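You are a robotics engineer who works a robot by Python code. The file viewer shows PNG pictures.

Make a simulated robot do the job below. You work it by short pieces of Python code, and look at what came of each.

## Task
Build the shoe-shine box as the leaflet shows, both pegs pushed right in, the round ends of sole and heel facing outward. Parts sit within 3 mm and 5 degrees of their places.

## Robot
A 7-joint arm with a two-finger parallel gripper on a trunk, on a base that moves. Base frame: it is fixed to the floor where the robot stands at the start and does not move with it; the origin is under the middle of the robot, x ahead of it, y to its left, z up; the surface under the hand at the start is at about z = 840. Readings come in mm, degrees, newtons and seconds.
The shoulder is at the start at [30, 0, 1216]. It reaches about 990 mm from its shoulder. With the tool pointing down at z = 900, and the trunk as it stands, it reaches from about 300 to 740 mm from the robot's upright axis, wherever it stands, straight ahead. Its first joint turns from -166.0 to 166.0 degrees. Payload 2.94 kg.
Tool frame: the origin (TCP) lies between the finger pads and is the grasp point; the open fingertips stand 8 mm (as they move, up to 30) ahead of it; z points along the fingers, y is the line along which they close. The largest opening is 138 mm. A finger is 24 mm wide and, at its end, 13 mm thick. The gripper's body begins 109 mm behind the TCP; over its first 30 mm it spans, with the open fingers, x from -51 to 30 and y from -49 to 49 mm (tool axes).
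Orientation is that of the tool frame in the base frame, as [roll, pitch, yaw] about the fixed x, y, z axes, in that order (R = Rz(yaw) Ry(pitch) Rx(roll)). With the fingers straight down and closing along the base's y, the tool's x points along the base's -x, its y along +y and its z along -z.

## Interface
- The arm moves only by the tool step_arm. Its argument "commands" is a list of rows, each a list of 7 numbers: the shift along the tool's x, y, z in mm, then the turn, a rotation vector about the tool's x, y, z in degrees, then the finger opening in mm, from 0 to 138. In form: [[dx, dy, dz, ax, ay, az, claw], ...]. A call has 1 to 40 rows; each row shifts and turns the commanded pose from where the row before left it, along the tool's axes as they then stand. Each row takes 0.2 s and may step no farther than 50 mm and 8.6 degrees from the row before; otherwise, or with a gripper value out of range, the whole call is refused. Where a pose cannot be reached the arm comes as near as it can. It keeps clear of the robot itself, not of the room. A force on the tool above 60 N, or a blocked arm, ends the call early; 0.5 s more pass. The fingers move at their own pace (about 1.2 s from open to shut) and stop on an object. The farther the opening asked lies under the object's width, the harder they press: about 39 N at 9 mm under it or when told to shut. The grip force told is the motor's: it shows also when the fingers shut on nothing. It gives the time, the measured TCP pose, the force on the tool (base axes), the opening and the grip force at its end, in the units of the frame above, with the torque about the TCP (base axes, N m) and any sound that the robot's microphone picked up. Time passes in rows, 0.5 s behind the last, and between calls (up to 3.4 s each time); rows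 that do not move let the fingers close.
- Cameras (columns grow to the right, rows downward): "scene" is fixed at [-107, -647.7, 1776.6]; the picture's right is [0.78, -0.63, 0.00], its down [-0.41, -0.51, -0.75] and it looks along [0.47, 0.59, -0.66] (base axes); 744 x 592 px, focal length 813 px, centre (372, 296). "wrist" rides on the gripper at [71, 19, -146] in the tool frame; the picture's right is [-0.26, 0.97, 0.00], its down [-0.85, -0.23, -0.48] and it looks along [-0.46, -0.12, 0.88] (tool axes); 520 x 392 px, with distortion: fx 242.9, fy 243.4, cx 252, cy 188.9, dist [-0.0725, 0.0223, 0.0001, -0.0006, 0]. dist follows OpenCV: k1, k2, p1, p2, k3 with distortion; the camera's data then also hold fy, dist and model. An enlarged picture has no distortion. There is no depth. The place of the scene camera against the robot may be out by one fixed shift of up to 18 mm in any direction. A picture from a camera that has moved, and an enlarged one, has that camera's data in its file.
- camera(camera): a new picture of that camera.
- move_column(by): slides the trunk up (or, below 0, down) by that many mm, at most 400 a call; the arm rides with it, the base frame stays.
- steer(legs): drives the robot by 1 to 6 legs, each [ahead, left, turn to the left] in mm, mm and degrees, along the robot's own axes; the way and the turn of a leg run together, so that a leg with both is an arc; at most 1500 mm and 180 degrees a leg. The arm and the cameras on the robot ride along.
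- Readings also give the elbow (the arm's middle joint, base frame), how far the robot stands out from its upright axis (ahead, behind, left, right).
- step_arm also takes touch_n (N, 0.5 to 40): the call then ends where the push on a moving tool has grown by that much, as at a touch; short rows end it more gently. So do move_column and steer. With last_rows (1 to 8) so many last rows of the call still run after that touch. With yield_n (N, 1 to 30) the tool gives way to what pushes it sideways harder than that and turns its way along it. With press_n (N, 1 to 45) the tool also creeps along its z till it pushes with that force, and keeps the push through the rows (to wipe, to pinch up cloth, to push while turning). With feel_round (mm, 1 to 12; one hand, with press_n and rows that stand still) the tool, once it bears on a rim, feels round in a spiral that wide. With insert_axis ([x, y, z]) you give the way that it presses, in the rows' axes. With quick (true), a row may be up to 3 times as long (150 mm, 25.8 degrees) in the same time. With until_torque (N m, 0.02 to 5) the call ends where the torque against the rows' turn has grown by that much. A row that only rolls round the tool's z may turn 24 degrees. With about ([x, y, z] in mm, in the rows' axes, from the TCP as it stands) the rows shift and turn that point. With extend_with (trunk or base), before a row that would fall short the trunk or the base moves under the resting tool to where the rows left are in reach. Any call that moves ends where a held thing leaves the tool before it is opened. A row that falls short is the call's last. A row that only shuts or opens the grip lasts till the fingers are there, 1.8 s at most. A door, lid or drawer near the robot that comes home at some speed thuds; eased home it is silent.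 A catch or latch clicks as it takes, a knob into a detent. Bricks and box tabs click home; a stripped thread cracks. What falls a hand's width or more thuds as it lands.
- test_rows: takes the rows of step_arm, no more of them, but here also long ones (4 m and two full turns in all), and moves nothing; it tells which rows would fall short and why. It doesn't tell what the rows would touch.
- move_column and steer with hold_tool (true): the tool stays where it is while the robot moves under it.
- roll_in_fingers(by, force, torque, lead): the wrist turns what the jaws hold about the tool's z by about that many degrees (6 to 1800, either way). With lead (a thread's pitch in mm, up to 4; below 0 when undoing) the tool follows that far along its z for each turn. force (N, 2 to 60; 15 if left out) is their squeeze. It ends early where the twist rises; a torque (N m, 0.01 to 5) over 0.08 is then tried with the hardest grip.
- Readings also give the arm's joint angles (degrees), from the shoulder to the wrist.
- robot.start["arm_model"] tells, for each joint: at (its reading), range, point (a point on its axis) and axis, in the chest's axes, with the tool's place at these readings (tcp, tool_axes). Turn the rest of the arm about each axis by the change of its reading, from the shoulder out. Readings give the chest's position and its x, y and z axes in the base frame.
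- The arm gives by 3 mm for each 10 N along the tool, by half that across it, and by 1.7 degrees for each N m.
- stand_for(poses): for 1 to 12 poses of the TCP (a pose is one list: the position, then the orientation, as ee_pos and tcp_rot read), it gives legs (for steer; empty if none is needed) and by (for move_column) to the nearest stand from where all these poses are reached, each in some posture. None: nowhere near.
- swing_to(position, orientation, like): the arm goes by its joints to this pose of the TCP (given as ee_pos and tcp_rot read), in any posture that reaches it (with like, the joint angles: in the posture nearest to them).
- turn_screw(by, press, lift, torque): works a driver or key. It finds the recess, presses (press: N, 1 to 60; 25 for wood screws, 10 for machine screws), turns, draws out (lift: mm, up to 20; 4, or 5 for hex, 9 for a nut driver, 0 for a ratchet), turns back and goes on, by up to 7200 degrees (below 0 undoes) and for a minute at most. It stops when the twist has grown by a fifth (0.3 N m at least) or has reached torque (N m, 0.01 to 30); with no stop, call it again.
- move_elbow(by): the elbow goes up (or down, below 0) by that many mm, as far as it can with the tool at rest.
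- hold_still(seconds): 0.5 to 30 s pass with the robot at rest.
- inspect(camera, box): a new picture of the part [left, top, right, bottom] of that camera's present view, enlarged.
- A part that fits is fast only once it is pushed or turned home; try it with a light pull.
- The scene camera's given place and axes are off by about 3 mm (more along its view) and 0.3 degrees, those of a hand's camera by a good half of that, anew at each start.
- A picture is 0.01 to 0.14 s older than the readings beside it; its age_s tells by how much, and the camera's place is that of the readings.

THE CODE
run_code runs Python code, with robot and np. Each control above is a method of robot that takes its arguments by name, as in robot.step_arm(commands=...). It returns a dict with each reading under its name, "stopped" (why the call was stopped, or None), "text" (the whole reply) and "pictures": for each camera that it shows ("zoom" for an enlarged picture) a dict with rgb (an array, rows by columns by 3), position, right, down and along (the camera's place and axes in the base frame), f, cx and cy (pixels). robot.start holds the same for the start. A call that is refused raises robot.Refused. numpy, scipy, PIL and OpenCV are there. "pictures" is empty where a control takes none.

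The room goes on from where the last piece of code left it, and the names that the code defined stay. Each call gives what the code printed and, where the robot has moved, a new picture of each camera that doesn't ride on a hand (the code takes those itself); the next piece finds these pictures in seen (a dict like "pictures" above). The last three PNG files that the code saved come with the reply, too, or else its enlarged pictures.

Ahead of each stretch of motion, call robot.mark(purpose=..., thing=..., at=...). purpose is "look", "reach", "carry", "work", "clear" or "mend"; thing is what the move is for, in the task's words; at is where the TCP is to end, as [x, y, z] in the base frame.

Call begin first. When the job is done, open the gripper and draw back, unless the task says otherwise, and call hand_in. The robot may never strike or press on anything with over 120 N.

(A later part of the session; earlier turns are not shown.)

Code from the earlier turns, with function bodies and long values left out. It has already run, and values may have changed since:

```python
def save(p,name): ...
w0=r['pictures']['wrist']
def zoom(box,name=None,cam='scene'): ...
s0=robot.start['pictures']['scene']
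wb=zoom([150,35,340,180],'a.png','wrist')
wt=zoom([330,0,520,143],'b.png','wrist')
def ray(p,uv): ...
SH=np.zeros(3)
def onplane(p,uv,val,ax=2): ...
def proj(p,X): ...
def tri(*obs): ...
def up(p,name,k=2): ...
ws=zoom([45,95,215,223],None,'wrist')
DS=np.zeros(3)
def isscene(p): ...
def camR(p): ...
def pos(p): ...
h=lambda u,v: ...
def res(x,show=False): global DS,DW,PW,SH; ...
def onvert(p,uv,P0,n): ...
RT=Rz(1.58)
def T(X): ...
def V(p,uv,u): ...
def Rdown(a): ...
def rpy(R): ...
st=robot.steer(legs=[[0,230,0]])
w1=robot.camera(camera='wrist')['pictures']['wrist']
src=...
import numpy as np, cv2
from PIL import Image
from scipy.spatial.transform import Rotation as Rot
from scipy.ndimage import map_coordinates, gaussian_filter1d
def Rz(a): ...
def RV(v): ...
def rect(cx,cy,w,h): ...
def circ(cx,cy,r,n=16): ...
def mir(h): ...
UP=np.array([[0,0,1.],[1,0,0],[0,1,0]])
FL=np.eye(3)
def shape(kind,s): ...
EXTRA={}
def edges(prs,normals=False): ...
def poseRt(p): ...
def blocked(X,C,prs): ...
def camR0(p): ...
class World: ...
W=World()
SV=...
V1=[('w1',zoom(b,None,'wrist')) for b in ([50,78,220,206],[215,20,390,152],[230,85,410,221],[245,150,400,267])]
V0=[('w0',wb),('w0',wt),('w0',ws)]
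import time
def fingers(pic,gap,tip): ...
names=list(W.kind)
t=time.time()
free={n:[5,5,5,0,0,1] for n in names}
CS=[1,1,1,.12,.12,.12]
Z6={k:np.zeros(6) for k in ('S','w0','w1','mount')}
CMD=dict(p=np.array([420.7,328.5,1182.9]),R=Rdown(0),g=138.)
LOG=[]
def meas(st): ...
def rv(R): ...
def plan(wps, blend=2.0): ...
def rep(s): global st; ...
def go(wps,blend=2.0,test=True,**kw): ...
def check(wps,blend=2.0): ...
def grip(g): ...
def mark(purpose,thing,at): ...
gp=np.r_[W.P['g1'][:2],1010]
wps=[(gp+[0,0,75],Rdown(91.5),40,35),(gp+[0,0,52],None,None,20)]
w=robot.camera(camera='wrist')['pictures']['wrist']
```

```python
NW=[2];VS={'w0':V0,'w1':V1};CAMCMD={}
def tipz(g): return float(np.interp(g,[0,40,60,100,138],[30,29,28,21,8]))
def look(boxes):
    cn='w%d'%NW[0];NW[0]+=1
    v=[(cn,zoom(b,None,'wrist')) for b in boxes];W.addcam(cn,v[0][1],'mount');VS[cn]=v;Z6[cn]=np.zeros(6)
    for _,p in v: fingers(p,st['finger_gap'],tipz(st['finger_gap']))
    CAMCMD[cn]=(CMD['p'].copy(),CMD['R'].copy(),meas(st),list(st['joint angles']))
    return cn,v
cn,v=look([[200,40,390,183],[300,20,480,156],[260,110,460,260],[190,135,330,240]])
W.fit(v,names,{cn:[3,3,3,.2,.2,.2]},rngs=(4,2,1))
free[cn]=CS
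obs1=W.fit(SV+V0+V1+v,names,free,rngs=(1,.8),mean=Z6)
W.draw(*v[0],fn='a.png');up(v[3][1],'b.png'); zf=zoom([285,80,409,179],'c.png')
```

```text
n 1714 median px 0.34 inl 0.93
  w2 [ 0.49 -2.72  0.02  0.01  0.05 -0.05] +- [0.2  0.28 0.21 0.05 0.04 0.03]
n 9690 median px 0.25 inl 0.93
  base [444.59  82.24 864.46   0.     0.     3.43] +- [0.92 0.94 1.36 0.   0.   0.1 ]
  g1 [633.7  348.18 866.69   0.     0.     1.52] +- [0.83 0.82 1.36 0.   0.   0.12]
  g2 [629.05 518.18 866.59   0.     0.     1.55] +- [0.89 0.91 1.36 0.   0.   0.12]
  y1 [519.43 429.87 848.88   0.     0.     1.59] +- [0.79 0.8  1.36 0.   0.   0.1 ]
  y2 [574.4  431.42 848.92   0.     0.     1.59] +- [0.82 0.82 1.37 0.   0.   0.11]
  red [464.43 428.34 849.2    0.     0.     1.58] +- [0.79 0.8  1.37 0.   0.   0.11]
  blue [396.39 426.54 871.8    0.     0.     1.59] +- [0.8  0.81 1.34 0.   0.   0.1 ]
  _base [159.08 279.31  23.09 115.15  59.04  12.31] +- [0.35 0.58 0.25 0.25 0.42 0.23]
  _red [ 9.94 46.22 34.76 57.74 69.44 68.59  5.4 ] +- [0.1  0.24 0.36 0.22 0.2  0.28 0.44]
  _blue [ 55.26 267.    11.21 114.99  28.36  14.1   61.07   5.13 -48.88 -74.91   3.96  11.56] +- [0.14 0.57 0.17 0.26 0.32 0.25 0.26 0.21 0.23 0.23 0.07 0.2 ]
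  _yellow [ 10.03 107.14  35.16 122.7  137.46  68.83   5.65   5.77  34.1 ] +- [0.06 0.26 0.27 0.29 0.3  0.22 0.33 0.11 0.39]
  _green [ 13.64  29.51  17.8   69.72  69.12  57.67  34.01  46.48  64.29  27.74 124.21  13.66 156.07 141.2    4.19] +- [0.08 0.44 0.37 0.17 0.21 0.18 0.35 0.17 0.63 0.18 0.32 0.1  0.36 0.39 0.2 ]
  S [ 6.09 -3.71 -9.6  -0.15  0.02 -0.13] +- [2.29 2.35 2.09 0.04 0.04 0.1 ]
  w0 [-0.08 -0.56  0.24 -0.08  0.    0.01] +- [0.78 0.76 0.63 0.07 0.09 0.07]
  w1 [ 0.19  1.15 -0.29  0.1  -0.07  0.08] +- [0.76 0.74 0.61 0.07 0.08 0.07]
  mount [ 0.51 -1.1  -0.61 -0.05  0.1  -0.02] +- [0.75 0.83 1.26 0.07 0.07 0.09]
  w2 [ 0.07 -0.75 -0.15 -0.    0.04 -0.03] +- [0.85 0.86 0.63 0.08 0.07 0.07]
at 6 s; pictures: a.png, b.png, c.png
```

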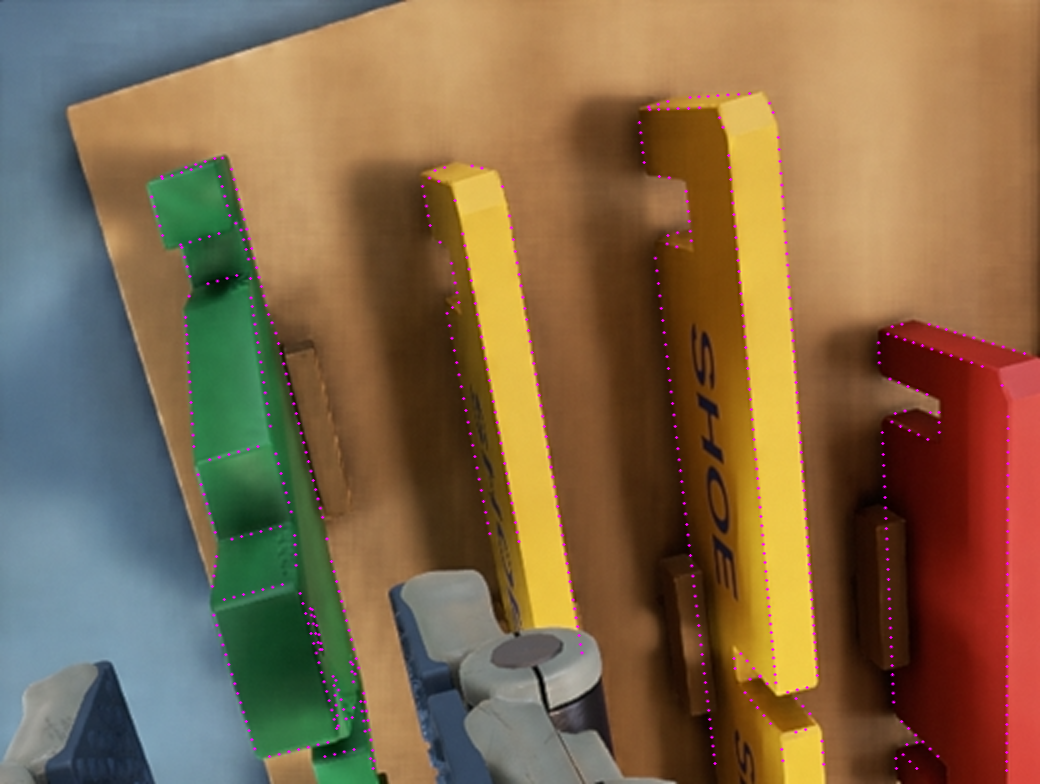

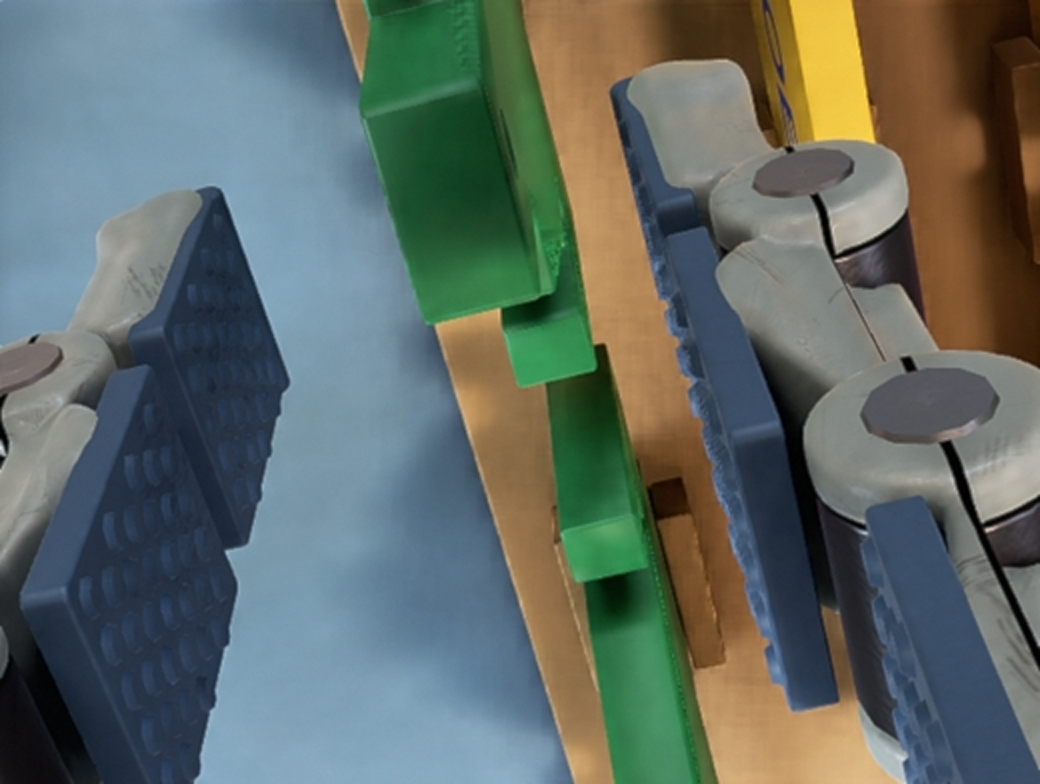

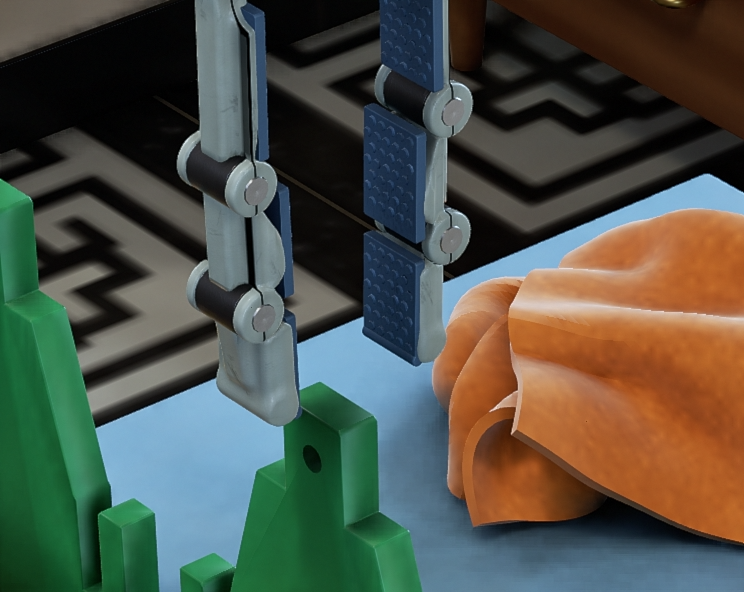

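```python
for a,b in [((415,365),(218,187)),((362,333),(290,384)),((418,265),(163,327)),((363,232),(248,542)),((420,138),(68,592))]:
    print(W.tri(('S',zf,a),(cn,v[3][1],h(*b))))
print(W.hit(cn,v[3][1],h(611,88),1034.),W.hit(cn,v[3][1],h(218,187),1034.))
p,R=meas(st);Rc=camR0(v[0][1]);print(R.T@Rc, R.T@(v[0][1]['position']-p))
p,R=meas(robot.start);Rc=camR0(w0);print(R.T@Rc, R.T@(w0['position']-p))
AM=robot.start['arm_model']
def fk(q,full=False):
    R=np.eye(3);t=np.zeros(3);pts=[]
    for a,pt,d in zip(AM['axis'],AM['point'],np.array(q)-AM['at']):
        a=np.array(a)/np.linalg.norm(a);pt=np.array(pt);pts.append(R@pt+t);Ri=RV(a*d);t=t+R@(pt-Ri@pt);R=R@Ri
    c=np.array([-0.3,230.3,1214.7])
    out=(R@AM['tcp']+t+c,R@np.array(AM['tool_axes']).T)
    return out+(np.array(pts)+c,) if full else out
p,R=fk(st['joint angles']);print(p,rv(R@CMD['R'].T),CMD['p'])
```

```text
(array([ 656.04,  336.04, 1033.95]), array([0.17, 0.17]))
(array([ 655.1 ,  360.14, 1033.98]), array([0.11, 0.11]))
(array([ 657.45,  336.07, 1066.2 ]), array([0.36, 0.36]))
(array([ 655.96,  359.23, 1067.23]), array([0.16, 0.16]))
(array([ 658.94,  336.7 , 1105.68]), array([0.63, 0.63]))
[ 614.03  335.18 1034.  ] [ 655.9   336.13 1034.  ]
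[[-0.26 -0.85 -0.46]
 [ 0.97 -0.23 -0.13]
 [ 0.   -0.48  0.88]] [  69.76   19.68 -145.13]
[[-0.26 -0.85 -0.46]
 [ 0.97 -0.23 -0.12]
 [-0.   -0.48  0.88]] [  70.8   21.3 -145.4]
[ 634.1   347.85 1061.71] [-0.09  0.18  0.22] [ 634.71  347.53 1062.  ]
at 6 s; pictures: none, as the robot has not moved
```

```python
def BP(x,y,z):
    R,t=poseRt(W.P['base']);return t+R@np.array([x,y,z],float)
gp=np.r_[W.P['g1'][:2],1008]
mark('reach','green end',gp)
go([(gp,Rdown(91.4),28,22)],blend=1.5)
grip(0)
assert 9<st['finger_gap']<16
tp=BP(0,-115.1,1008-866.7+17.8+8)
mark('carry','green end',tp-[0,0,26])
go([(gp+[0,0,30],None,None,15),(gp+[0,-5,95],None,None,30),(tp+[0,0,55],Rdown(3.4),None,38),(tp,None,None,18)])
w=robot.camera(camera='wrist')['pictures']['wrist']; up(w,'a.png')
z1=zoom([340,305,464,404],'b.png')
```

```text
t 7.2 pos [ 634.1  347.  1008.1] err [ 0.4  -1.18  0.1 ] rot err [-0.11  0.2   0.3 ] F [0.4, 0.1, 0.3] T [0.01, -0.01, -0.01] gap 29.5 0.0 stop None q [6.5, 53.2, 31.7, 70.5, -27.9, 63.9, -64.6]
    {"joints allow a turn about the tool's z of": [280.0, -120.0]}
t 8.0 pos [ 632.8  348.5 1008.3] err [-0.9   0.32  0.3 ] rot err [-0.11  0.2   0.3 ] F [-1.3, 1.2, 0.7] T [0.01, -0.02, -0.02] gap 14.0 38.7 stop None q [6.5, 53.2, 31.7, 70.5, -27.9, 64.0, -64.7]
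    {'mean force': [0.08, 0.02, 0.4], "joints allow a turn about the tool's z of": [280.0, -120.0]}
t 12.7 pos [ 452.4  -32.4 1033.3] err [0.91 0.25 1.74] rot err [0.09 0.21 0.1 ] F [0.6, -0.2, -1.3] T [-0.01, 0.0, -0.04] gap 14.0 39.0 stop None q [42.0, 31.0, 13.2, 100.7, -9.0, 49.5, -28.3]
    {"joints allow a turn about the tool's z of": [250.0, -180.0]}
at 13 s; pictures: scene, a.png, b.png
```

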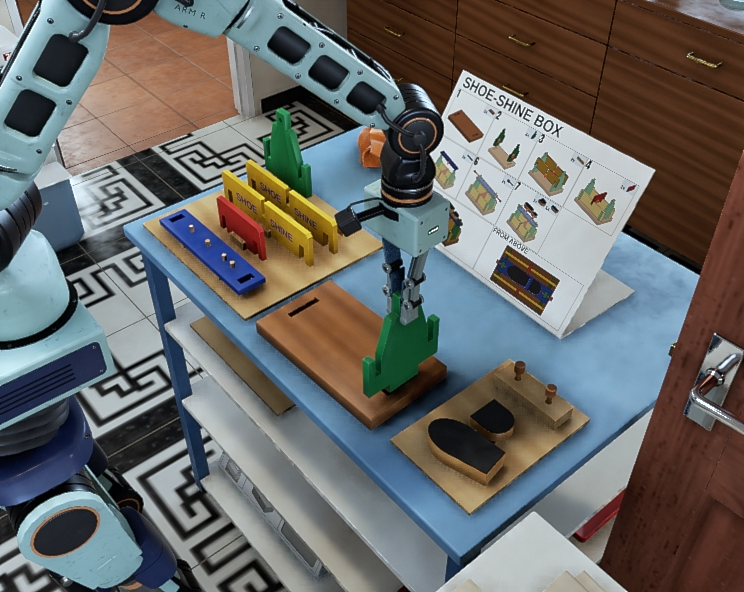

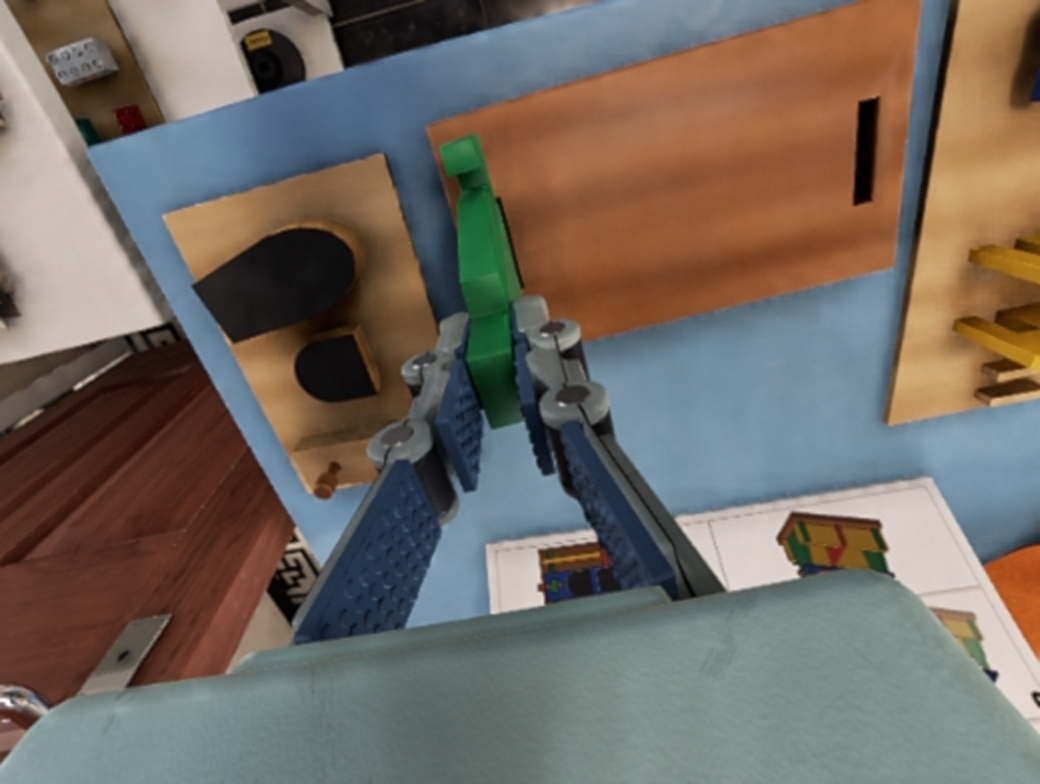

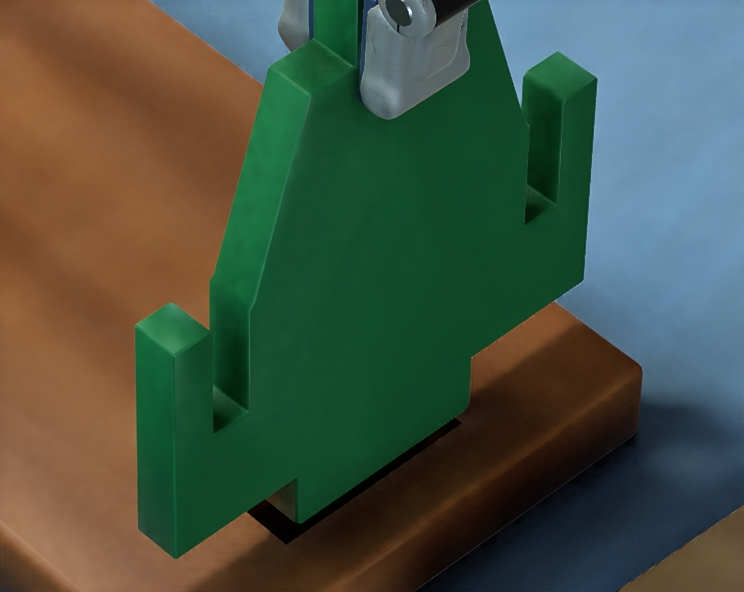

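```python
def setpose(n,R,t):
    yaw=np.degrees(np.arctan2(R[1,0]-R[0,1],R[0,0]+R[1,1]));r=rv(Rz(yaw).T@R);W.P[n]=np.r_[t,r[0],r[1],yaw]
HELD={}
def hold(n,p=None,R=None):
    p=CMD['p'] if p is None else p;R=CMD['R'] if R is None else R
    Rp,tp_=poseRt(W.P[n]);HELD.update(n=n,R=R.T@Rp,t=R.T@(tp_-p))
def follow(): setpose(HELD['n'],CMD['R']@HELD['R'],CMD['p']+CMD['R']@HELD['t'])
def socc(p):
    g=st['finger_gap'];p['occ']=[(CMD['R'],CMD['p'],[([rect(0,sg*(g/2+9),32,22)],-109,tipz(g)+2,FL) for sg in (1,-1)]+[([rect(-10,0,84,100)],-280,-107,FL),([rect(78,20,36,36)],-180,-135,FL)])];return p
def slook(boxes): return [('S',socc(zoom(b))) for b in boxes]
def sbox(X,w=124):
    u,v_=W.proj('S',s0,X)[0];hh=w*592/744;return [int(u-w/2),int(v_-hh/2),int(u-w/2)+w,int(v_-hh/2)+int(round(hh))]
def rel(n,ref='base',pt=(0,0,0)):
    R,t=poseRt(W.P[ref]);R2,t2=poseRt(W.P[n]);return R.T@(t2+R2@np.array(pt,float)-t)
P0={k:v_.copy() for k,v_ in W.P.items()}
hold('g1',gp,Rdown(91.4));follow()
cn,v=look([[190,50,330,156],[340,0,520,136],[205,85,292,151]])
wso=look.__globals__['zoom']([70,70,230,191],None,'wrist');whe=zoom([110,150,240,248],None,'wrist')
sv=[('S',socc(z1))]+slook([[245,272,369,371],[330,335,454,434]])
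W.P['_base'][4:]=[60,14.2]
W.fit(v,['base'],{cn:[3,3,3,.2,.2,.2]},rngs=(4,2,1))
W.fit(v+sv,['base','g1'],{cn:CS,'g1':[3,3,3,1,1,1],'_green':[0,1,1]+[0]*12},rngs=(2.5,1.5,1,.7),mean=Z6)
print(rel('g1'),rel('g1',pt=(0,0,-18)))
W.draw(*sv[0],fn='a.png');W.draw(*v[0],fn='b.png');W.draw(*v[1],fn='c.png')
```

```text
n 283 median px 0.4 inl 0.93
  w3 [ 0.9  -3.19 -1.92  0.32 -0.05 -0.2 ] +- [0.79 0.85 0.55 0.15 0.14 0.05]
n 1951 median px 0.35 inl 0.84
  w3 [-0.02 -0.58 -0.57 -0.12 -0.2  -0.23] +- [0.36 0.38 0.28 0.06 0.07 0.04]
  g1 [453.24 -34.02 889.99  -0.    -0.37 -86.49] +- [0.1  0.08 0.15 0.07 0.05 0.04]
  _green [ 13.64  29.44  18.29  69.72  69.12  57.67  34.01  46.48  64.29  27.74 124.21  13.66 156.07 141.2    4.19] +- [0.   0.15 0.15 0.   0.   0.   0.   0.   0.   0.   0.   0.   0.   0.   0.  ]
[   1.66 -116.57   25.54] [   1.66 -116.69    7.54]
at 13 s; pictures: a.png, b.png, c.png
```

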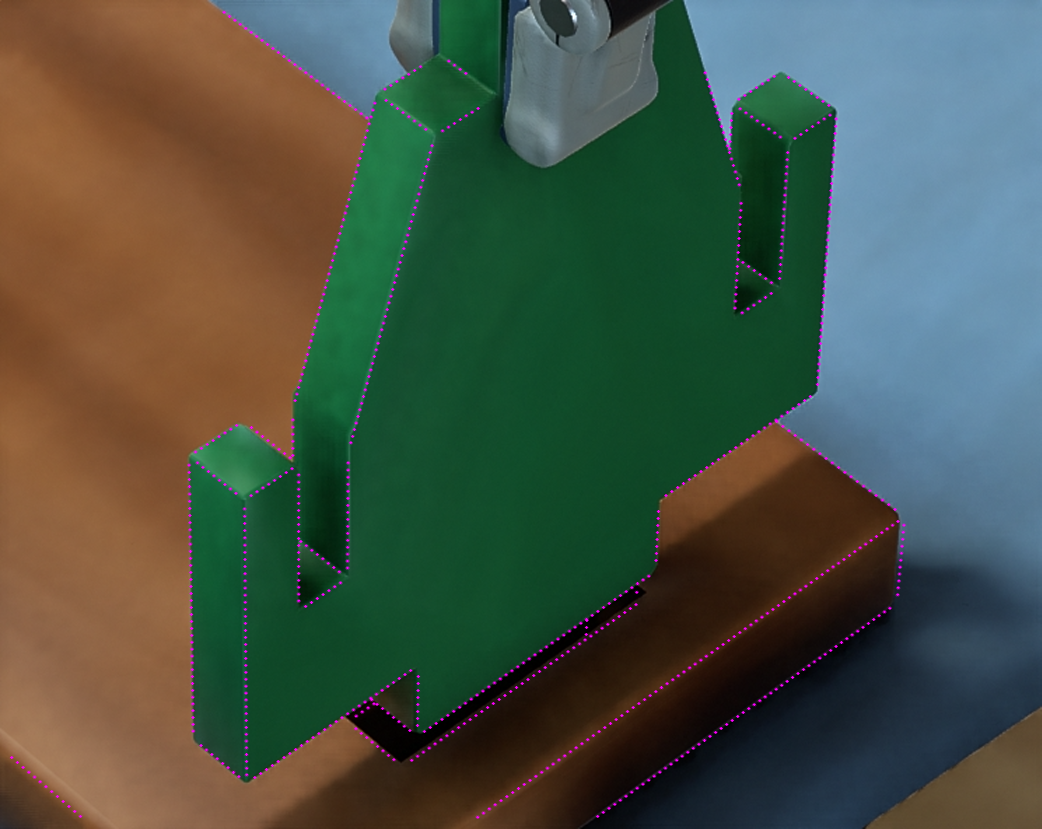

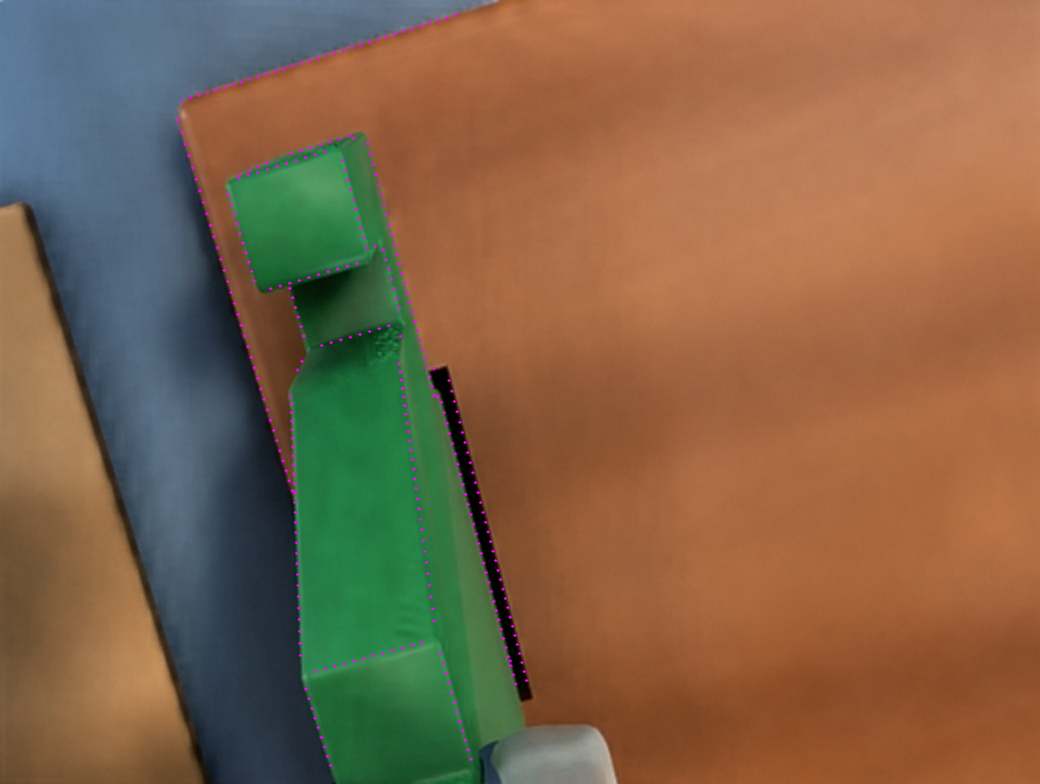

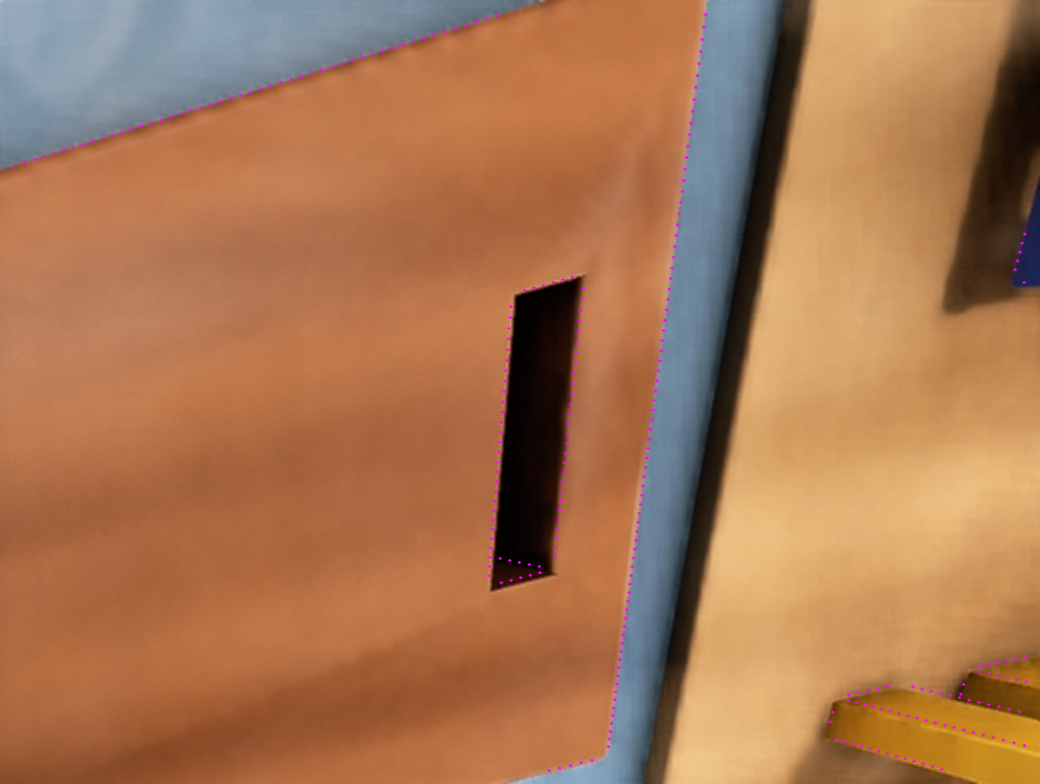

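```python
W.ghost=set()
src2=src.replace("for m in s.kind:\n","for m in [q for q in s.kind if q not in s.ghost]:\n").replace("for n in names or s.kind:","for n in names or [q for q in s.kind if q not in s.ghost]:")
src2=src2.replace("        return I,Tt,uv,np.c_[-d[:,1],d[:,0]],sil[I],X\n","""        nr=np.c_[-d[:,1],d[:,0]]
        outer=np.concatenate([np.full(3*len(L_),(k_==0 and j_==0)) for j_,pr_ in enumerate(s.prs(n)) for k_,L_ in enumerate(pr_[0])])
        mm=np.cross((B-A)[I],C-X);mm/=np.linalg.norm(mm,axis=1)[:,None]+1e-12;nn=(N1+N2)[I]/(1+(N1*N2).sum(1))[I][:,None];mm*=np.sign((mm*nn).sum(1))[:,None]
        s.kr=((s.proj(cn,pic,X+mm-nn)-uv)*nr).sum(1)*(sil[I]&outer[I]) if len(I) else np.zeros(0)
        return I,Tt,uv,nr,sil[I],X
""").replace("nr[ok],w[ok]))","nr[ok],w[ok],s.kr[ok]))").replace("for cn,pic,n,I,Tt,uv,nr,w in obs:","for cn,pic,n,I,Tt,uv,nr,w,kr in obs:").replace("-uv)*nr).sum(1))\n        return np.concatenate","-uv)*nr).sum(1)+kr*s.P.get('r_'+s.kind[n],[0])[0])\n        return np.concatenate")
src2=src2.replace("return [([rect(0,0,w,l),rect(0,sy,sw,sl)[::-1],rect(0,-sy,sw,sl)[::-1]],-t,0,FL)]\n","return [([rect(0,0,w,l),rect(0,sy,sw,sl)[::-1],rect(0,-sy,sw,sl)[::-1]],-t,0,FL)]\n")
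src2=src2.replace("        a=s.proj(cn,pic,A);b=","        if s.kind[n]=='base': bad=np.r_[16:24,28:36];sil[bad]=False;cr[bad]=False;cr[:12]=False\n        a=s.proj(cn,pic,A);b=")
exec(src2);W.__class__=World
for k,r_ in dict(base=1.5,green=.7,yellow=.5,red=.5,blue=.7).items(): W.P['r_'+k]=np.array([r_])
def ghost(n,obs,pose=None):
    g=n+'@%d'%len(W.ghost);W.add(g,W.kind[n],W.P[n] if pose is None else pose);W.ghost.add(g)
    return g,[o[:2]+(g,)+o[3:] if o[2]==n else o for o in obs]
cur=W.P['g1'].copy();W.P['g1']=P0['g1'].copy()
OLD=W.measure(SV+V0+V1+VS['w2'],names,1.0)
g,OLD=ghost('g1',OLD);W.P['g1']=cur
free[g]=[5,5,5,0,0,1];free['g1']=[5,5,5,1,1,1];free[cn]=CS
free.update({'r_'+k:.7 for k in ('base','green','yellow','red','blue')})
new=W.fit(v+sv,['base','g1'],free,rngs=(1,.8),mean=Z6,old=OLD)
print(rel('g1'),rel('g1',pt=(0,0,-18)))
W.draw(*sv[0],fn='a.png')
```

```text
n 10472 median px 0.19 inl 0.93
  base [444.38  82.53 866.41   0.     0.     3.47] +- [0.81 0.83 1.32 0.   0.   0.1 ]
  g1 [453.06 -33.5  890.9   -0.09  -0.47 -86.42] +- [0.9  0.93 1.31 0.08 0.07 0.11]
  g2 [628.26 517.85 867.03   0.     0.     1.59] +- [0.88 0.9  1.3  0.   0.   0.11]
  y1 [518.98 429.7  849.62   0.     0.     1.63] +- [0.76 0.77 1.3  0.   0.   0.1 ]
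  y2 [573.82 431.31 849.62   0.     0.     1.64] +- [0.79 0.8  1.31 0.   0.   0.1 ]
  red [464.1  428.14 849.97   0.     0.     1.62] +- [0.75 0.77 1.31 0.   0.   0.11]
  blue [396.22 426.29 872.96   0.     0.     1.64] +- [0.76 0.77 1.28 0.   0.   0.1 ]
  _base [159.43 279.43  24.7  114.17  60.02  13.71] +- [0.36 0.57 0.6  0.9  1.5  1.38]
  _red [10.15 46.33 34.5  57.41 69.48 68.69  5.59] +- [0.23 0.27 0.37 0.27 0.24 0.41 0.45]
  _blue [ 55.79 267.15  12.02 114.75  28.53  14.5   60.87   5.04 -48.82 -74.8    4.01  11.14] +- [0.18 0.54 0.22 0.24 0.29 0.21 0.25 0.2  0.22 0.22 0.06 0.2 ]
  _yellow [  9.97 106.9   35.12 122.44 137.13  68.68   5.61   5.78  34.  ] +- [0.17 0.27 0.27 0.31 0.3  0.31 0.34 0.15 0.44]
  _green [ 13.92  29.56  18.08  69.75  69.45  57.36  34.53  46.56  64.43  27.8  124.39  13.79 156.19 141.22   4.3 ] +- [0.08 0.16 0.15 0.16 0.21 0.15 0.3  0.14 0.48 0.15 0.3  0.11 0.35 0.37 0.18]
  S [  8.52  -1.81 -10.33  -0.15   0.06  -0.09] +- [2.05 2.07 1.97 0.03 0.03 0.09]
  w0 [-0.21 -0.32  0.43 -0.06  0.03  0.03] +- [0.72 0.69 0.57 0.07 0.08 0.06]
  w1 [ 0.2   1.26 -0.31  0.1  -0.03  0.1 ] +- [0.71 0.71 0.57 0.07 0.08 0.06]
  mount [ 0.89 -1.03 -0.6  -0.07  0.05 -0.03] +- [0.72 0.81 1.21 0.06 0.07 0.09]
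  w2 [-0.09 -0.65 -0.19 -0.02  0.1   0.04] +- [0.84 0.85 0.58 0.07 0.07 0.06]
  g1@0 [633.09 348.28 867.07   0.     0.     1.58] +- [0.8  0.78 1.29 0.   0.   0.11]
  w3 [ 0.15 -0.26 -0.11 -0.11 -0.1  -0.12] +- [0.69 0.71 0.61 0.08 0.08 0.07]
  r_base [2.18] +- [0.51]
  r_green [0.62] +- [0.17]
  r_yellow [-0.07] +- [0.35]
  r_red [0.56] +- [0.47]
  r_blue [1.48] +- [0.26]
[   1.65 -116.34   24.49] [   1.62 -116.49    6.49]
at 13 s; pictures: a.png
```

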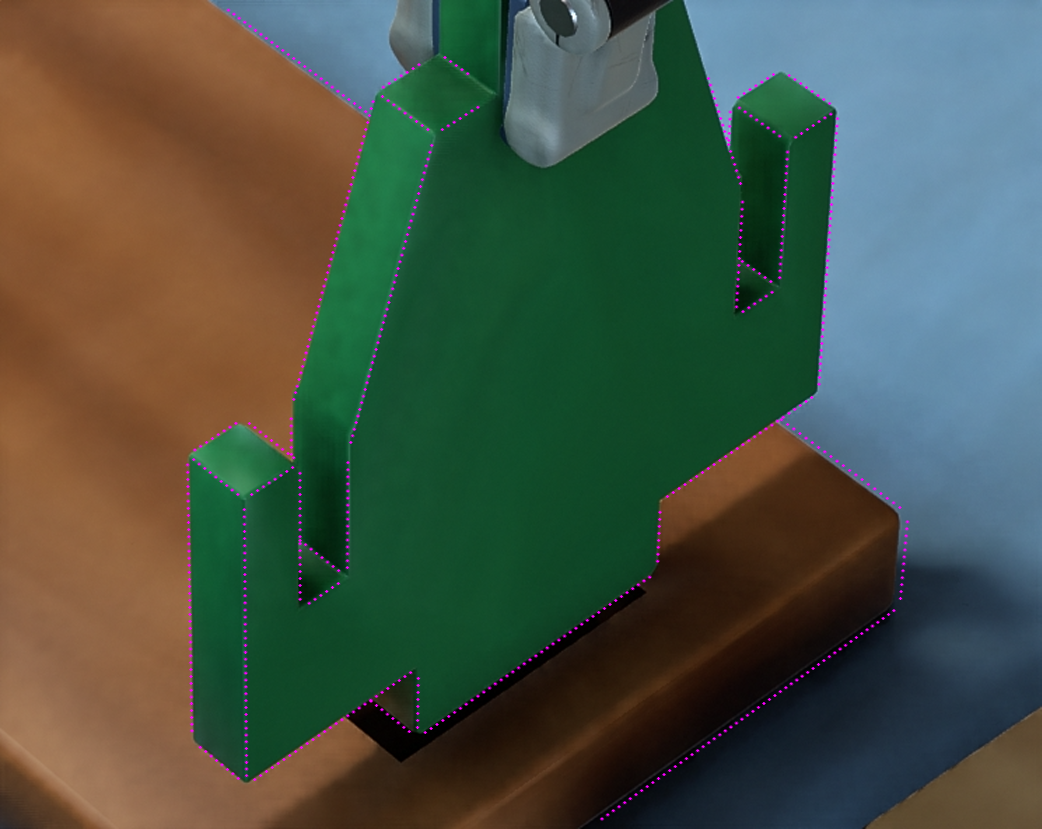

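```python
src2=src2.replace("np.r_[16:24,28:36]","np.r_[12:16,20:28,32:36]").replace("sil[bad]=False;cr[bad]=False;cr[:12]=False","sil[12:]=True;sil[bad]=False;cr[:]=False")
exec(src2);W.__class__=World
W.P['_base'][3:]=[114.8,60,14.4]
cur=W.P['g1'].copy();W.P['g1']=W.P['g1@0'].copy()
OLD=W.measure(SV+V0+V1+VS['w2'],names,1.0);OLD=[o[:2]+('g1@0',)+o[3:] if o[2]=='g1' else o for o in OLD];W.P['g1']=cur
new=W.fit(v+sv,['base','g1'],free,rngs=(1,.8),mean=Z6,old=OLD)
print(rel('g1'),rel('g1',pt=(0,0,-18)))
W.draw(*sv[0],fn='a.png');W.draw(*v[2],fn='b.png')
```

```text
n 10964 median px 0.18 inl 0.92
  base [444.32  82.72 867.39   0.     0.     3.47] +- [0.8  0.82 1.29 0.   0.   0.1 ]
  g1 [452.96 -33.31 891.32  -0.1   -0.46 -86.41] +- [0.89 0.92 1.29 0.08 0.07 0.11]
  g2 [628.04 517.72 867.56   0.     0.     1.59] +- [0.87 0.89 1.3  0.   0.   0.11]
  y1 [518.84 429.65 850.19   0.     0.     1.63] +- [0.76 0.77 1.3  0.   0.   0.1 ]
  y2 [573.64 431.24 850.21   0.     0.     1.63] +- [0.79 0.79 1.3  0.   0.   0.1 ]
  red [463.99 428.1  850.27   0.     0.     1.62] +- [0.75 0.76 1.31 0.   0.   0.11]
  blue [396.16 426.24 873.47   0.     0.     1.63] +- [0.76 0.77 1.28 0.   0.   0.1 ]
  _base [159.56 279.52  25.88 114.65  60.43  14.4 ] +- [0.34 0.55 0.22 0.21 0.2  0.12]
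  _red [10.16 46.3  34.65 57.4  69.47 68.86  5.64] +- [0.23 0.26 0.36 0.27 0.23 0.41 0.43]
  _blue [ 55.83 267.11  12.1  114.71  28.54  14.53  60.84   5.03 -48.81 -74.77   4.02  11.08] +- [0.17 0.53 0.22 0.23 0.28 0.21 0.24 0.2  0.22 0.22 0.06 0.2 ]
  _yellow [  9.89 106.8   35.1  122.45 137.    68.52   5.59   5.84  33.84] +- [0.17 0.27 0.26 0.3  0.3  0.3  0.34 0.15 0.43]
  _green [ 13.92  29.55  18.07  69.73  69.45  57.31  34.58  46.55  64.4   27.79 124.34  13.8  156.13 141.14   4.31] +- [0.08 0.16 0.15 0.15 0.21 0.15 0.3  0.14 0.48 0.15 0.3  0.11 0.35 0.37 0.18]
  S [  8.75  -1.42 -10.61  -0.14   0.06  -0.08] +- [2.03 2.05 1.96 0.03 0.03 0.09]
  w0 [-0.22 -0.24  0.46 -0.07  0.03  0.02] +- [0.72 0.67 0.56 0.07 0.08 0.06]
  w1 [ 0.18  1.12 -0.32  0.1  -0.03  0.1 ] +- [0.71 0.7  0.56 0.07 0.08 0.06]
  mount [ 1.   -0.91 -0.86 -0.06  0.05 -0.03] +- [0.72 0.8  1.2  0.06 0.07 0.09]
  w2 [-0.2  -0.62 -0.19 -0.01  0.09  0.04] +- [0.84 0.85 0.57 0.07 0.07 0.06]
  g1@0 [632.87 348.26 867.57   0.     0.     1.58] +- [0.79 0.78 1.29 0.   0.   0.11]
  w3 [ 0.2  -0.24 -0.02 -0.1  -0.08 -0.11] +- [0.69 0.69 0.58 0.08 0.08 0.07]
  r_base [3.24] +- [0.26]
  r_green [0.65] +- [0.17]
  r_yellow [-0.25] +- [0.34]
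  r_red [0.59] +- [0.47]
  r_blue [1.63] +- [0.26]
[   1.6  -116.34   23.93] [   1.57 -116.49    5.93]
at 13 s; pictures: a.png, b.png
```

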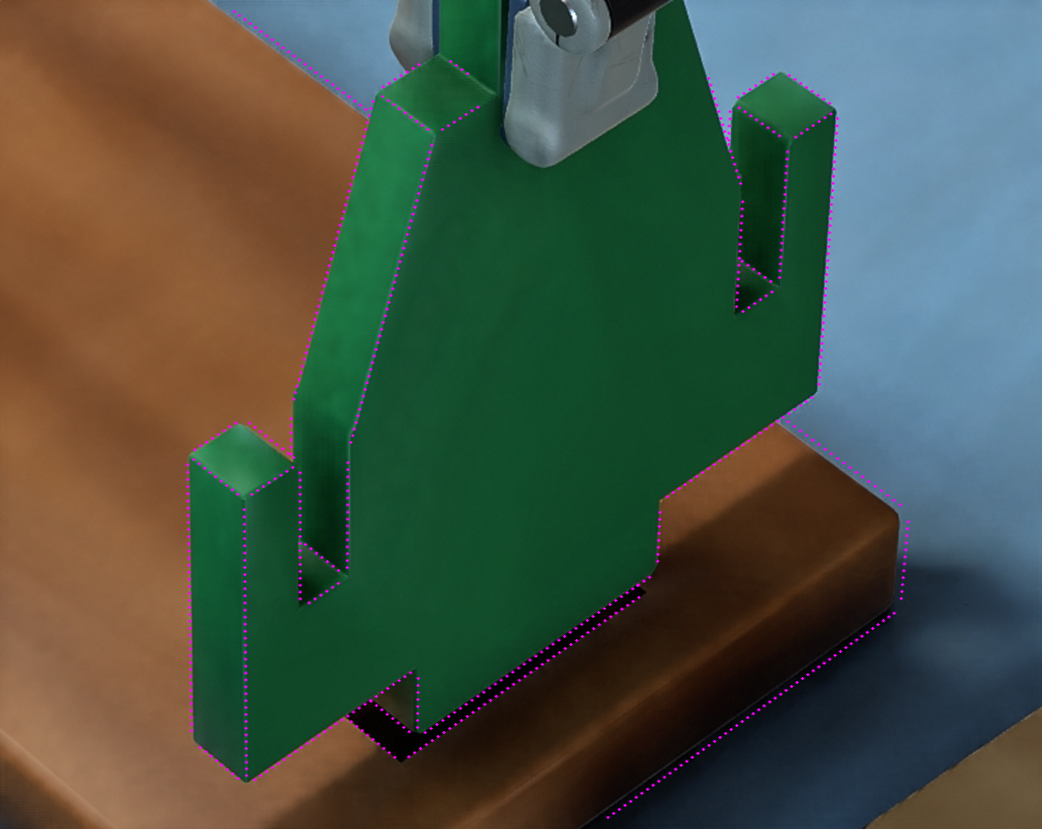

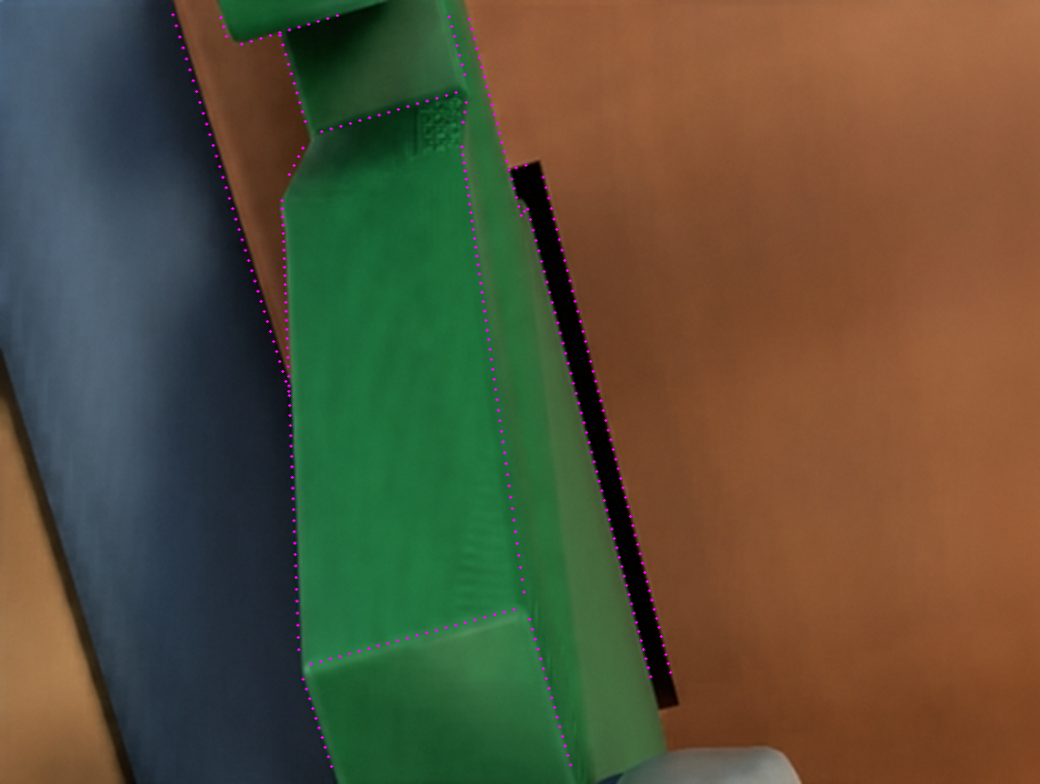

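```python
g,new=ghost('g1',new);OLD+=new;free[g]=free.pop('g1')
def aim(t,yaw,Rp=None):
    Rp=Rz(yaw) if Rp is None else Rp
    R=Rp@HELD['R'].T;return np.array(t)-R@HELD['t'],R
def fkerr(): 
    p,R=fk(st['joint angles']);print('   fk',p,'fk err',p-CMD['p'],rv(R@CMD['R'].T))
fkerr()
hold('g1');BY=W.P['base'][5]
p1,R1=aim(BP(0,-114.65,0),BY-90);print(p1)
U=lambda z:np.array([0,0,z],float)
mark('carry','green end',p1)
go([(p1+U(21.5),R1,None,2.5),(p1+U(16),None,None,2.5),(p1-U(2),None,None,4)],blend=.5,touch_n=8);fkerr()
z1=zoom([340,305,464,404],'b.png')
```

```text
fk [ 451.8   -32.26 1031.59] fk err [0.31 0.4  0.04] [0.02 0.19 0.16]
[ 449.63  -32.21 1007.63]
t 14.8 pos [ 451.2  -31.4 1007.9] err [1.57 0.81 2.27] rot err [-0.08  0.19  0.32] F [-0.2, -0.4, 3.7] T [0.06, 0.2, 0.02] gap 14.0 39.1 stop None q [41.9, 33.2, 12.7, 101.7, -9.2, 46.4, -28.4]
    {"joints allow a turn about the tool's z of": [250.0, -180.0]}
   fk [ 450.29  -32.28 1007.52] fk err [ 0.67 -0.08  1.89] [-0.1   0.17  0.3 ]
at 15 s; pictures: scene, b.png
```

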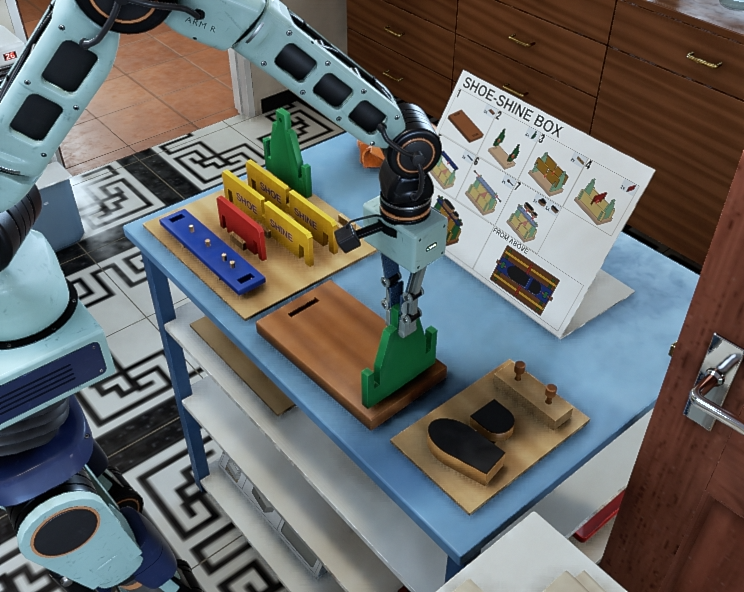

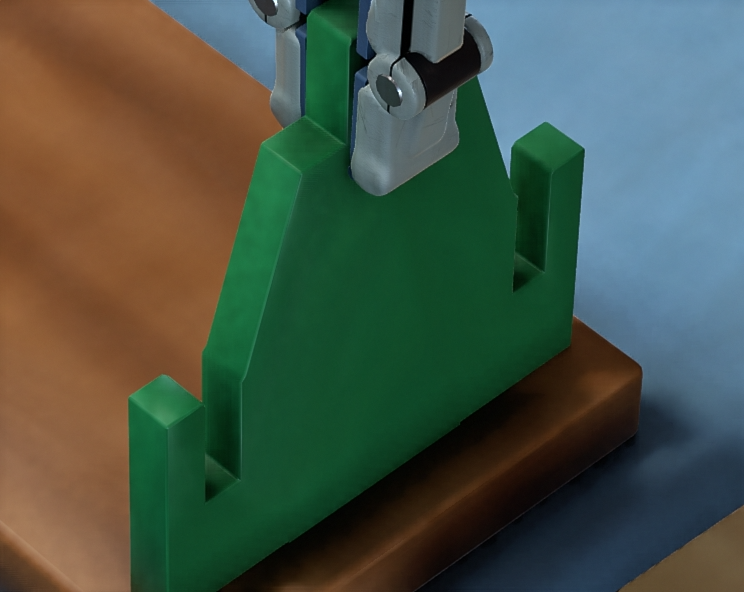

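```python
follow();W.P['g1'][2]+=2
W.fit([('S',socc(z1))],['g1'],{'g1':[.4,.3,2,.5,.5,.3]},rngs=(1.5,1));print(rel('g1'))
assert rel('g1')[2]<1
def rep(s):
    global st
    st=s;p,R=fk(s['joint angles']);LOG.append((dict(CMD),{k:v for k,v in s.items() if k!='pictures'}))
    print('t',s['time_s'],'ee',s['ee_pos'],'fk',p,'err',p-CMD['p'],rv(R@CMD['R'].T),'F',s.get('mean force',s['contact_force']),'T',s['torque'],'gap',s['finger_gap'],s['grip_force'],'stop',s['stopped'],'q',s['joint angles'],'chest',s['chest position'])
    ex={k:v for k,v in s.items() if k not in robot.start and k!='mean force' and 'joints allow' not in k}
    if ex: print('   ',ex)
    return s
c=CMD['p'].copy()
mark('clear','green end',c+U(75))
grip(30)
gp=np.r_[W.P['g2'][:2],1008]+[.4,-.2,0]
mark('reach','second green end',gp)
wps=[(c+U(75),None,40,25),(gp+U(78),Rdown(91.3),40,38),(gp,None,30,20)]
check(wps)
go(wps)
cn,v=look([[190,40,340,153],[190,135,330,240],[300,0,500,150]])
W.fit(v,['g2','y1','y2','red','blue'],{cn:[2,2,2,.2,.2,.2]},rngs=(3,1.5,1))
W.draw(*v[1],fn='a.png')
```

```text
n 313 median px 0.22 inl 0.86
  g1 [451.58 -31.89 867.54  -0.04  -0.14 -86.35] +- [0.23 0.24 0.35 0.11 0.1  0.06]
[   0.3  -114.84    0.14]
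t 15.8 ee [451.2, -31.5, 1007.9] fk [ 449.83  -33.02 1007.52] err [ 0.21 -0.81  1.89] [-0.1   0.17  0.2 ] F [-0.04, -0.04, 0.27] T [0.02, 0.0, 0.0] gap 30.4 0.2 stop None q [42.0, 33.2, 12.7, 101.7, -9.2, 46.4, -28.4] chest [0.5, 229.9, 1215.3]
25 rows: every row is in reach
t 21.4 ee [628.7, 516.8, 1007.8] fk [ 628.19  517.33 1007.23] err [-0.25 -0.19 -0.77] [ 0.1   0.13 -0.08] F [0.0, -0.1, 0.6] T [-0.01, 0.03, 0.01] gap 29.0 0.1 stop None q [-12.3, 61.9, 31.6, 52.4, -28.9, 72.1, -53.1] chest [0.5, 229.9, 1215.5]
n 529 median px 1.07 inl 0.58
  w4 [-2.27 -0.26 -0.46 -0.04  0.09  0.01] +- [0.25 0.45 0.45 0.11 0.06 0.06]
at 21 s; pictures: scene, a.png
```

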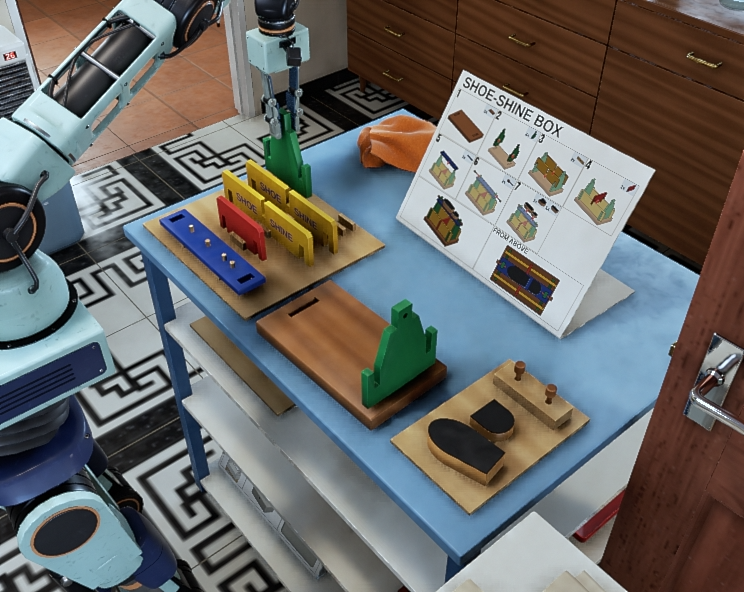

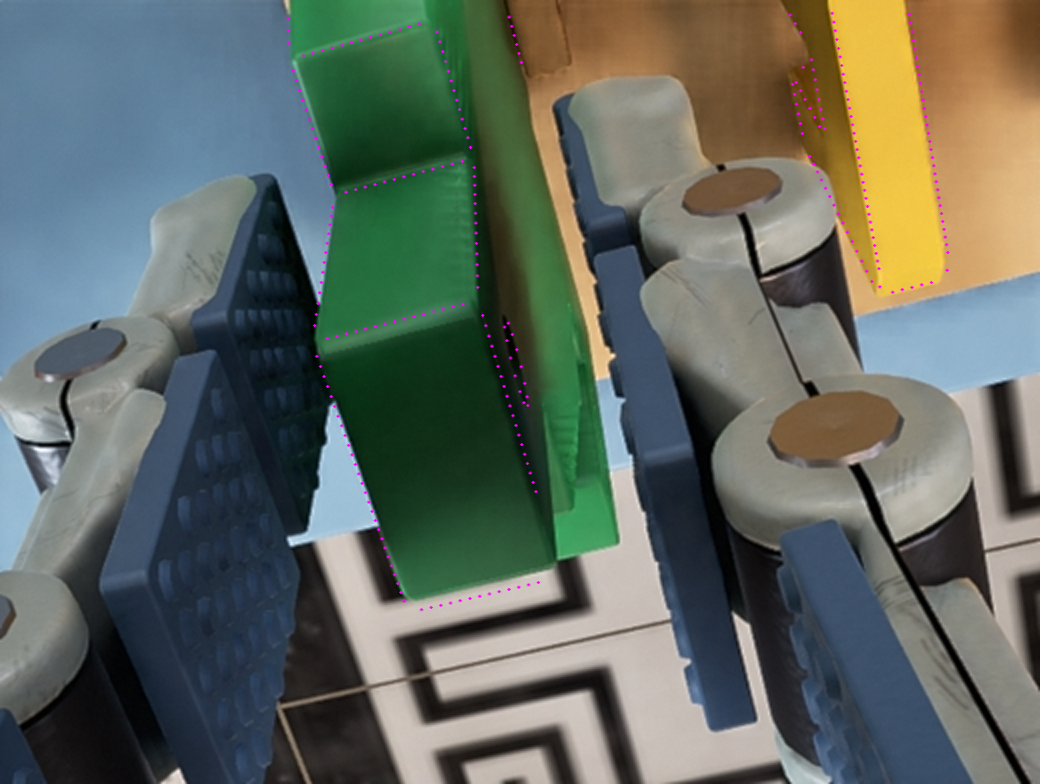

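```python
print([(p['position'],p['age_s']) for _,p in v])
cn,v=look([[190,40,340,153],[190,135,330,240],[300,0,500,150]])
print([(p['position'],p['age_s']) for _,p in v])
W.fit(v,['g2','y1','y2','red','blue'],{cn:[2,2,2,.2,.2,.2]},rngs=(3,3,2,1.5,1))
W.draw(*v[1],fn='a.png');W.draw(*v[2],fn='b.png')
def camintool(cn):
    p,R=fk(CAMCMD[cn][3]);Rc,tc=W.camRt(cn);return R.T@Rc,R.T@(tc-p)
for c_ in ('w2','w3',cn): a,b=camintool(c_);print(c_,rv(a),b)
```

```text
[(array([ 612.2,  445.4, 1153.1]), 0.025), (array([ 612.2,  445.4, 1153.1]), 0.025), (array([ 612.2,  445.4, 1153.1]), 0.025)]
[(array([ 612.2,  445.4, 1153.1]), 0.025), (array([ 612.2,  445.4, 1153.1]), 0.025), (array([ 612.2,  445.4, 1153.1]), 0.025)]
n 1095 median px 0.27 inl 0.85
  w5 [-2.4  -0.73  0.75  0.05  0.07  0.12] +- [0.16 0.3  0.17 0.07 0.04 0.03]
w2 [-20.08 -26.07 102.66] [  72.44   21.28 -146.65]
w3 [-20.07 -26.16 102.64] [  71.82   21.09 -146.66]
w5 [-20.02 -26.01 102.68] [  72.89   21.53 -147.03]
at 21 s; pictures: a.png, b.png
```

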